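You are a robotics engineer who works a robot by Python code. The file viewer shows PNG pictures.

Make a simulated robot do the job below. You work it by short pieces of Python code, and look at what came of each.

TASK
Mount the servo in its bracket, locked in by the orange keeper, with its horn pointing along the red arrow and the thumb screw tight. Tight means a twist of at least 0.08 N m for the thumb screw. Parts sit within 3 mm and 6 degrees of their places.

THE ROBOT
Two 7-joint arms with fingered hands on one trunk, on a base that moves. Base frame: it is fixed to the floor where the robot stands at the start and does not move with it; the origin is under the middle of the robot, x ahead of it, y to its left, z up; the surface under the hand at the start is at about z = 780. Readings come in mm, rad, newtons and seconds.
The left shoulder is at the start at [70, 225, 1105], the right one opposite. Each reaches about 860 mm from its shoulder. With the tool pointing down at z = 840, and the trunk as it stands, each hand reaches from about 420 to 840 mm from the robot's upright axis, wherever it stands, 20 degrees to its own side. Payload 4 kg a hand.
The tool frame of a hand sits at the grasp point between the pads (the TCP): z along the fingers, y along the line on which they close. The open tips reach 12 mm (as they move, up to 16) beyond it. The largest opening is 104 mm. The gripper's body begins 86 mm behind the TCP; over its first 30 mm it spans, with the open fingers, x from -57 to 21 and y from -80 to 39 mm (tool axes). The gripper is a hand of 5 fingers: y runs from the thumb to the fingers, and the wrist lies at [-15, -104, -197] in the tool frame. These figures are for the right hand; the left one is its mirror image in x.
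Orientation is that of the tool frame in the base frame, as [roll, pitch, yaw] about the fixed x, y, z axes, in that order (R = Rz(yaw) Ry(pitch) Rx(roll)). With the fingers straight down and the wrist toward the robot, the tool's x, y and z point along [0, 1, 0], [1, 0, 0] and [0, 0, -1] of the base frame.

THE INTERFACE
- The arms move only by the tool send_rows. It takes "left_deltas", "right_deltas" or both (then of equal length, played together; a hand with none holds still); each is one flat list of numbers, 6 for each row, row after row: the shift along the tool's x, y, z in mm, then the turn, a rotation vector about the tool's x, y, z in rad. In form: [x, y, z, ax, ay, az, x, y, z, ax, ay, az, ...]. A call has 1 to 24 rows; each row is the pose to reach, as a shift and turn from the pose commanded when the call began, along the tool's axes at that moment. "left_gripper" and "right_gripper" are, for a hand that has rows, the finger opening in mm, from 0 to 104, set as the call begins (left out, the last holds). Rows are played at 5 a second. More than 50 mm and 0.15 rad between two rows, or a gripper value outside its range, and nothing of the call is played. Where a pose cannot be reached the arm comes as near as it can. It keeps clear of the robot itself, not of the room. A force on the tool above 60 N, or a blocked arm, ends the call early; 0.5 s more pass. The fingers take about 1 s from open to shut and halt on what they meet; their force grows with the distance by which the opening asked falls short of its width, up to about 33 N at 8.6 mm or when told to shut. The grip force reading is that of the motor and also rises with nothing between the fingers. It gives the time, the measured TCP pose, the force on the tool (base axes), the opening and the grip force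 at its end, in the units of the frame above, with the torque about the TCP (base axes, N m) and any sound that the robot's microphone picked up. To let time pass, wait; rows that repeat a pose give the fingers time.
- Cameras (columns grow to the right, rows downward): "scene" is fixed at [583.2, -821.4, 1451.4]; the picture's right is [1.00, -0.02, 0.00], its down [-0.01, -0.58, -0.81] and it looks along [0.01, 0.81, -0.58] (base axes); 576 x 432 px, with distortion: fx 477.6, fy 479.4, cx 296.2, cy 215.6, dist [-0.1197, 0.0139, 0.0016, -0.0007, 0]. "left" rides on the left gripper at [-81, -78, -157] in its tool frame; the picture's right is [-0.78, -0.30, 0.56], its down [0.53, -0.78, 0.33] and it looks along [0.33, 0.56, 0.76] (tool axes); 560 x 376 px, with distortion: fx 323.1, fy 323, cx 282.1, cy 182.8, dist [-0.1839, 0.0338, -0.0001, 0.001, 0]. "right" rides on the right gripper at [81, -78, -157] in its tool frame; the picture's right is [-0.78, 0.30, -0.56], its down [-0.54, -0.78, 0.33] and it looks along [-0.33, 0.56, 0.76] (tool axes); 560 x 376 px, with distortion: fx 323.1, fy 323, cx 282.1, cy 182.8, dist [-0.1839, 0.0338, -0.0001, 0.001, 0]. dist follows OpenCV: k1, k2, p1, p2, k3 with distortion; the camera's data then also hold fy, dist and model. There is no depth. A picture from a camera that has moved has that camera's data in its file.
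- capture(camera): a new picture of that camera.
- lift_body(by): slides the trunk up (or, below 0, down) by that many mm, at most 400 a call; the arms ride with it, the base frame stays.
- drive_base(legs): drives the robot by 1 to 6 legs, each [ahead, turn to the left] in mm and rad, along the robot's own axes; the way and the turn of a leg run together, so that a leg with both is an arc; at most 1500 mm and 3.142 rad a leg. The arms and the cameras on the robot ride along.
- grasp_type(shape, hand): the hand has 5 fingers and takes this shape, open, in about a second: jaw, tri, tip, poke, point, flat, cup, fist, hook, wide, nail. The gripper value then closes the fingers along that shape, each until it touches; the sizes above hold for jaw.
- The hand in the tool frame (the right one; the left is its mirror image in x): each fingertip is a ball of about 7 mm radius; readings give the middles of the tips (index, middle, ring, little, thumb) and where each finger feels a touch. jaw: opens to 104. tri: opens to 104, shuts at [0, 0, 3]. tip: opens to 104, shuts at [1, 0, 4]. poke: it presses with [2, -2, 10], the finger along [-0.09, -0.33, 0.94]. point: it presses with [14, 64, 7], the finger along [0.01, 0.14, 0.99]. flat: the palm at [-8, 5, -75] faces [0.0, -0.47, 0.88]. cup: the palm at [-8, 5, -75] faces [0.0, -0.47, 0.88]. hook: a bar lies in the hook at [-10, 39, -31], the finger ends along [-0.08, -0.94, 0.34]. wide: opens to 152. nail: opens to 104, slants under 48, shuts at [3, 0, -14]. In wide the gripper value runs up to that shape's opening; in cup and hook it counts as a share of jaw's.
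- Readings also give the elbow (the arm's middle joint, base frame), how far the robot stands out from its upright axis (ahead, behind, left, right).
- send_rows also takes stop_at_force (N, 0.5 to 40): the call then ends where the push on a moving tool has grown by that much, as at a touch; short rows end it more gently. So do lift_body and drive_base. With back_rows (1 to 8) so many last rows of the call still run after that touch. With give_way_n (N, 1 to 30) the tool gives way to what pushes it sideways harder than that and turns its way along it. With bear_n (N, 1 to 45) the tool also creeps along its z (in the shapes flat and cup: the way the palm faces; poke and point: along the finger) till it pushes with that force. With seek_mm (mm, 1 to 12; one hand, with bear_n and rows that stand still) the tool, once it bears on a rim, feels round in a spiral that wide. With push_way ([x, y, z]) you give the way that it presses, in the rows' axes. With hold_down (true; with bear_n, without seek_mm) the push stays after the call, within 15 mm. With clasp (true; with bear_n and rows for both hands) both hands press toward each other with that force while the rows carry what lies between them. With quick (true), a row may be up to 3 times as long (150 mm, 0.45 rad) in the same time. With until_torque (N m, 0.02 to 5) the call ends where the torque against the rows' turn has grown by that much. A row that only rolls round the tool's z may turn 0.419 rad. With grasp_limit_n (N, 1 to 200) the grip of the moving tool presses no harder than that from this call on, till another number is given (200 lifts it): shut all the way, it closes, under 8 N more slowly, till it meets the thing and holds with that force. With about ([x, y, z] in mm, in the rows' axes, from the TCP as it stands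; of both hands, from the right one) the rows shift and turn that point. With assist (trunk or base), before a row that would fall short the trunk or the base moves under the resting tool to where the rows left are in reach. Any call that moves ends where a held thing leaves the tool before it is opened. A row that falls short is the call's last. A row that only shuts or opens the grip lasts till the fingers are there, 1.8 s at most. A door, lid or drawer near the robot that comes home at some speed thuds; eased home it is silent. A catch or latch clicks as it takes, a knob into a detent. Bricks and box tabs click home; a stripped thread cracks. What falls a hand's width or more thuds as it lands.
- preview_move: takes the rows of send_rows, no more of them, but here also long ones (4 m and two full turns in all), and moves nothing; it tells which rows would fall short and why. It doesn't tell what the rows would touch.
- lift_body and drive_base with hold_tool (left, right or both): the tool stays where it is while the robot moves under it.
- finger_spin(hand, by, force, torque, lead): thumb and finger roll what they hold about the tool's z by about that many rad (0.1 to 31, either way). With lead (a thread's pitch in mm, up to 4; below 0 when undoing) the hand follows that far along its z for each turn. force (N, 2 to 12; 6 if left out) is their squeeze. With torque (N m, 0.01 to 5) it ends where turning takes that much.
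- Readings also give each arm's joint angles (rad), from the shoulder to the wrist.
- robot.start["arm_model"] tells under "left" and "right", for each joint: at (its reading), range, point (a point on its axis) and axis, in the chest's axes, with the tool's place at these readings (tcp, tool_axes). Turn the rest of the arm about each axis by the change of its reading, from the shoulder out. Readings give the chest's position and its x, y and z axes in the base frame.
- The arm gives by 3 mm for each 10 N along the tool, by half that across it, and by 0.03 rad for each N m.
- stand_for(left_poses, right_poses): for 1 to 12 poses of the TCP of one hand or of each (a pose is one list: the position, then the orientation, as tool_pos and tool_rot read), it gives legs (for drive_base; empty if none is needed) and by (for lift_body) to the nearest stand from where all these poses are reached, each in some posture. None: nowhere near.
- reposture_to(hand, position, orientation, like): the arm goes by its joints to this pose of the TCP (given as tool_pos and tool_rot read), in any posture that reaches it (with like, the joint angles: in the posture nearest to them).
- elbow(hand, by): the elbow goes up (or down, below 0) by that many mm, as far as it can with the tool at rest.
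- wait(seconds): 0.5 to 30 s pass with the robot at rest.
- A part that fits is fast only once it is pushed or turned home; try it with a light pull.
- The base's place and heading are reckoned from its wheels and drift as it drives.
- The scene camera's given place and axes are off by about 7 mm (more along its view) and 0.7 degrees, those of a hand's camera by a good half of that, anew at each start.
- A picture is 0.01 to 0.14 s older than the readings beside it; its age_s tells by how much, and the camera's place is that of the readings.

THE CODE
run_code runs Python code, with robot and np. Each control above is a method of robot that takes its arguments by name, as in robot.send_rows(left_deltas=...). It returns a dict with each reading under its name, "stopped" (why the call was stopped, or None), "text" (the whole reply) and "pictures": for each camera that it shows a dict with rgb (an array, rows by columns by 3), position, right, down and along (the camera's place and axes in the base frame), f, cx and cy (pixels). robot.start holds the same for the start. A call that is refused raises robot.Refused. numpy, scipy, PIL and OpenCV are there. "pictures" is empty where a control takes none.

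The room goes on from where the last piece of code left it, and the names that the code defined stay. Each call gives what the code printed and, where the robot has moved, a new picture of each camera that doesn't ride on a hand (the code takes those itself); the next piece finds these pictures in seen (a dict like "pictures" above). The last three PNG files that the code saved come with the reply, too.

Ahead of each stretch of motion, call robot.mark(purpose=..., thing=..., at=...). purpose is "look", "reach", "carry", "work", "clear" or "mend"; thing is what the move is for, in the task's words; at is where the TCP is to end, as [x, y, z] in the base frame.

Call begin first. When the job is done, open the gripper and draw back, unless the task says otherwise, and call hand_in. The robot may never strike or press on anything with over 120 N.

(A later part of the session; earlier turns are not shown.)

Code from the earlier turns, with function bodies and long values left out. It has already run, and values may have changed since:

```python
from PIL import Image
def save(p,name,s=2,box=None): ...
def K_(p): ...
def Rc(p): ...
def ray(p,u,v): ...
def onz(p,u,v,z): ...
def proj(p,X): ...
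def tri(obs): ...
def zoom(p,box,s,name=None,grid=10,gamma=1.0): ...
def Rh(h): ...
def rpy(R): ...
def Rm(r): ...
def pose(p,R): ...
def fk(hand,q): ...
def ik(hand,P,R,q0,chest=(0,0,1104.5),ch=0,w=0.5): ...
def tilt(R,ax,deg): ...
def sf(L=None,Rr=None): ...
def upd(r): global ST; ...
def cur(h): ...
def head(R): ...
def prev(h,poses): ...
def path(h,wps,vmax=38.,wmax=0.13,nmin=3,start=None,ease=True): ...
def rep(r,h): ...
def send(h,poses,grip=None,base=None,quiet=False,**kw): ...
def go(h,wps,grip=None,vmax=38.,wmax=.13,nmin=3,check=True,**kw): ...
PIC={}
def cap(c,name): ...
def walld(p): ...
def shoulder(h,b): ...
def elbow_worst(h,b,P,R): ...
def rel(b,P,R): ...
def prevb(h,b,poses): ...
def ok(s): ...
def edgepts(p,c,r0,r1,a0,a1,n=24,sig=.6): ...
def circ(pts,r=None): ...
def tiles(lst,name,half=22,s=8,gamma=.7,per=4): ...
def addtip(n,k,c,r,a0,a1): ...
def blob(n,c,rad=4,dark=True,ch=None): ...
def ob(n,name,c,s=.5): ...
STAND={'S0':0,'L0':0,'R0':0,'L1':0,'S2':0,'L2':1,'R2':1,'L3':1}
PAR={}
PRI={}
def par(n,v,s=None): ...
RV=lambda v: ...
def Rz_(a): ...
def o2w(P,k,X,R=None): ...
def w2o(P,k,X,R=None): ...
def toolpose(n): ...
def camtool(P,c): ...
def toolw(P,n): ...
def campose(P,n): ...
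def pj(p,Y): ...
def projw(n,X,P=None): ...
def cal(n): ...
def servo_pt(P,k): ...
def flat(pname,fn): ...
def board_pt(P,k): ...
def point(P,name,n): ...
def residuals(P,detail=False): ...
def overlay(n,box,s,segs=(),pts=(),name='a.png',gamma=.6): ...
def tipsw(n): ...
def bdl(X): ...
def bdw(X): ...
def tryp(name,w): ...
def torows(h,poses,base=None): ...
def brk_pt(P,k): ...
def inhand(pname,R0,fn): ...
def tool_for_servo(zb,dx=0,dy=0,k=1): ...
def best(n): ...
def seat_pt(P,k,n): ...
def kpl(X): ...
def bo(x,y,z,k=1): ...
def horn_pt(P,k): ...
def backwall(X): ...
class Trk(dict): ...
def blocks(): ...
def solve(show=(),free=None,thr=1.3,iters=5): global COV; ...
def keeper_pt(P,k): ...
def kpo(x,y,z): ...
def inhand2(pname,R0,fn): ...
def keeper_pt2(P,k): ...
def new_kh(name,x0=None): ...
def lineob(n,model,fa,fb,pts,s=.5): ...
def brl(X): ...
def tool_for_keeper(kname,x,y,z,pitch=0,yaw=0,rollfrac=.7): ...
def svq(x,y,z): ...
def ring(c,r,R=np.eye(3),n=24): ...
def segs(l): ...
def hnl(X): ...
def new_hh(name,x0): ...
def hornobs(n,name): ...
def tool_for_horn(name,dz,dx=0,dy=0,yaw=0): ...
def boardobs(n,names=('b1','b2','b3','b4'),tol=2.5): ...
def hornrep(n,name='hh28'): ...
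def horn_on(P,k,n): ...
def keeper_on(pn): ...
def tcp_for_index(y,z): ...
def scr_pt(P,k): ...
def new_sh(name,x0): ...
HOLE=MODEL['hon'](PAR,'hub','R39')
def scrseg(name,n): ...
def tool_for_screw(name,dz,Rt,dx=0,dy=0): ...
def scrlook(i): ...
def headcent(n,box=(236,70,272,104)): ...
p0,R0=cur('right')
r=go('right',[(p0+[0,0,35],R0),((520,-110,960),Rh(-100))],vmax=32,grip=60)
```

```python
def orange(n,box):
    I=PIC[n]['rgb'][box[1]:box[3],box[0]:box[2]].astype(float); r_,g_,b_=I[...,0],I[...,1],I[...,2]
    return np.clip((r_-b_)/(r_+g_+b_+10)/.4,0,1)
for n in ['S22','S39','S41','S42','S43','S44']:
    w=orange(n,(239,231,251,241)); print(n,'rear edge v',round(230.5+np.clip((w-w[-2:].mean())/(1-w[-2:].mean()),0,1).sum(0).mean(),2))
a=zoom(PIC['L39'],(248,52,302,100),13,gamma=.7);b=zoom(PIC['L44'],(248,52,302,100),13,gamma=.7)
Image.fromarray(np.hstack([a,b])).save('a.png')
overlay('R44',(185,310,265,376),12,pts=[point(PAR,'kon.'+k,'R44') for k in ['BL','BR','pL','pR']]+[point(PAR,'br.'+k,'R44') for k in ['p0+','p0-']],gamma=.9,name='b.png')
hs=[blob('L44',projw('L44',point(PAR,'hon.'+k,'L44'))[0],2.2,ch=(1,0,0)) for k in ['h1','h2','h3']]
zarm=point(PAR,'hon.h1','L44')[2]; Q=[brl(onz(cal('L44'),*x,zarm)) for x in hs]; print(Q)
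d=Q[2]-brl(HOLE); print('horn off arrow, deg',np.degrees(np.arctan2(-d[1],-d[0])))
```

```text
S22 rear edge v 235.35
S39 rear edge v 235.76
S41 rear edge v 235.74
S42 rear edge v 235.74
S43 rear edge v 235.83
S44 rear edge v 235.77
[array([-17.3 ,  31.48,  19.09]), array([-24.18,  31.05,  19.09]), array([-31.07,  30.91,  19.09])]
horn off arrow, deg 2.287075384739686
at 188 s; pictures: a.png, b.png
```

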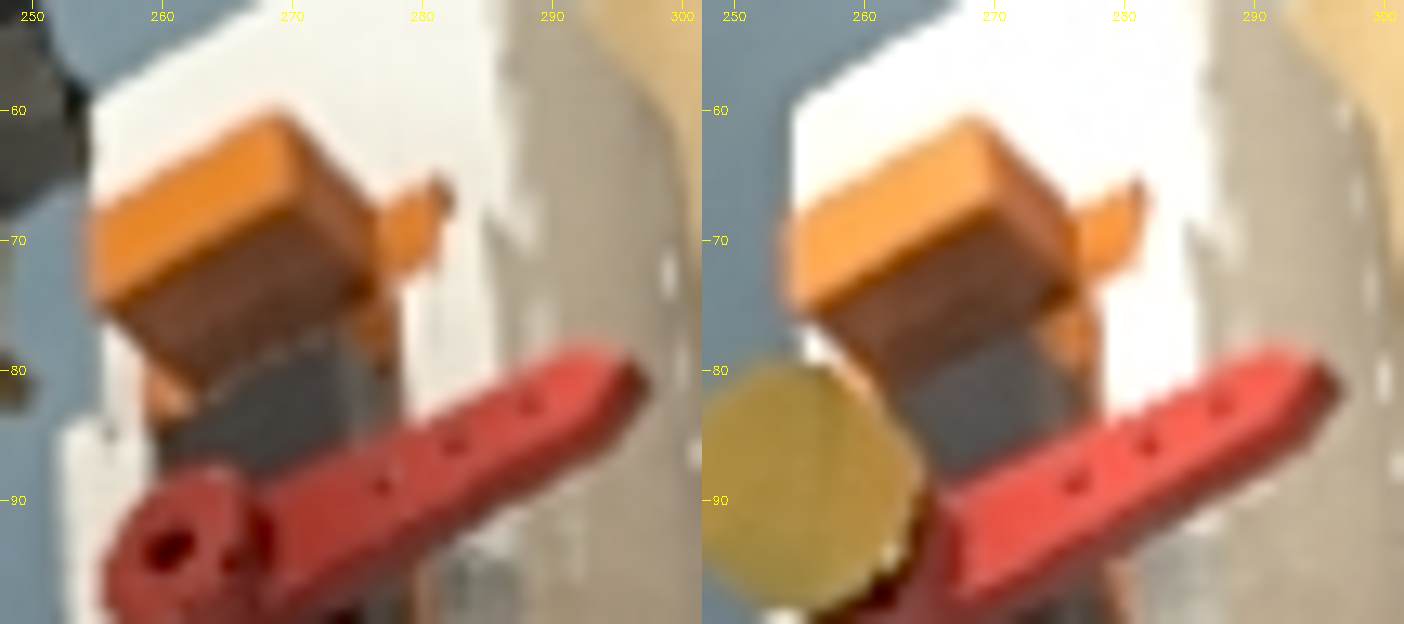

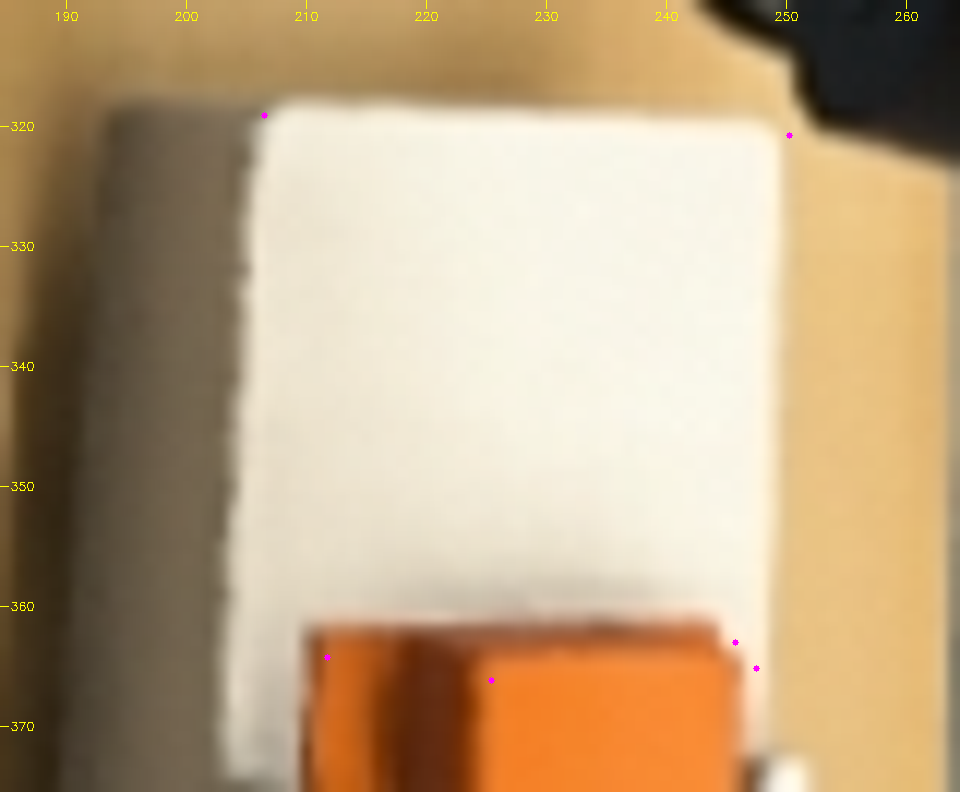

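Request:
hand_in()

```text
Handed in.
```

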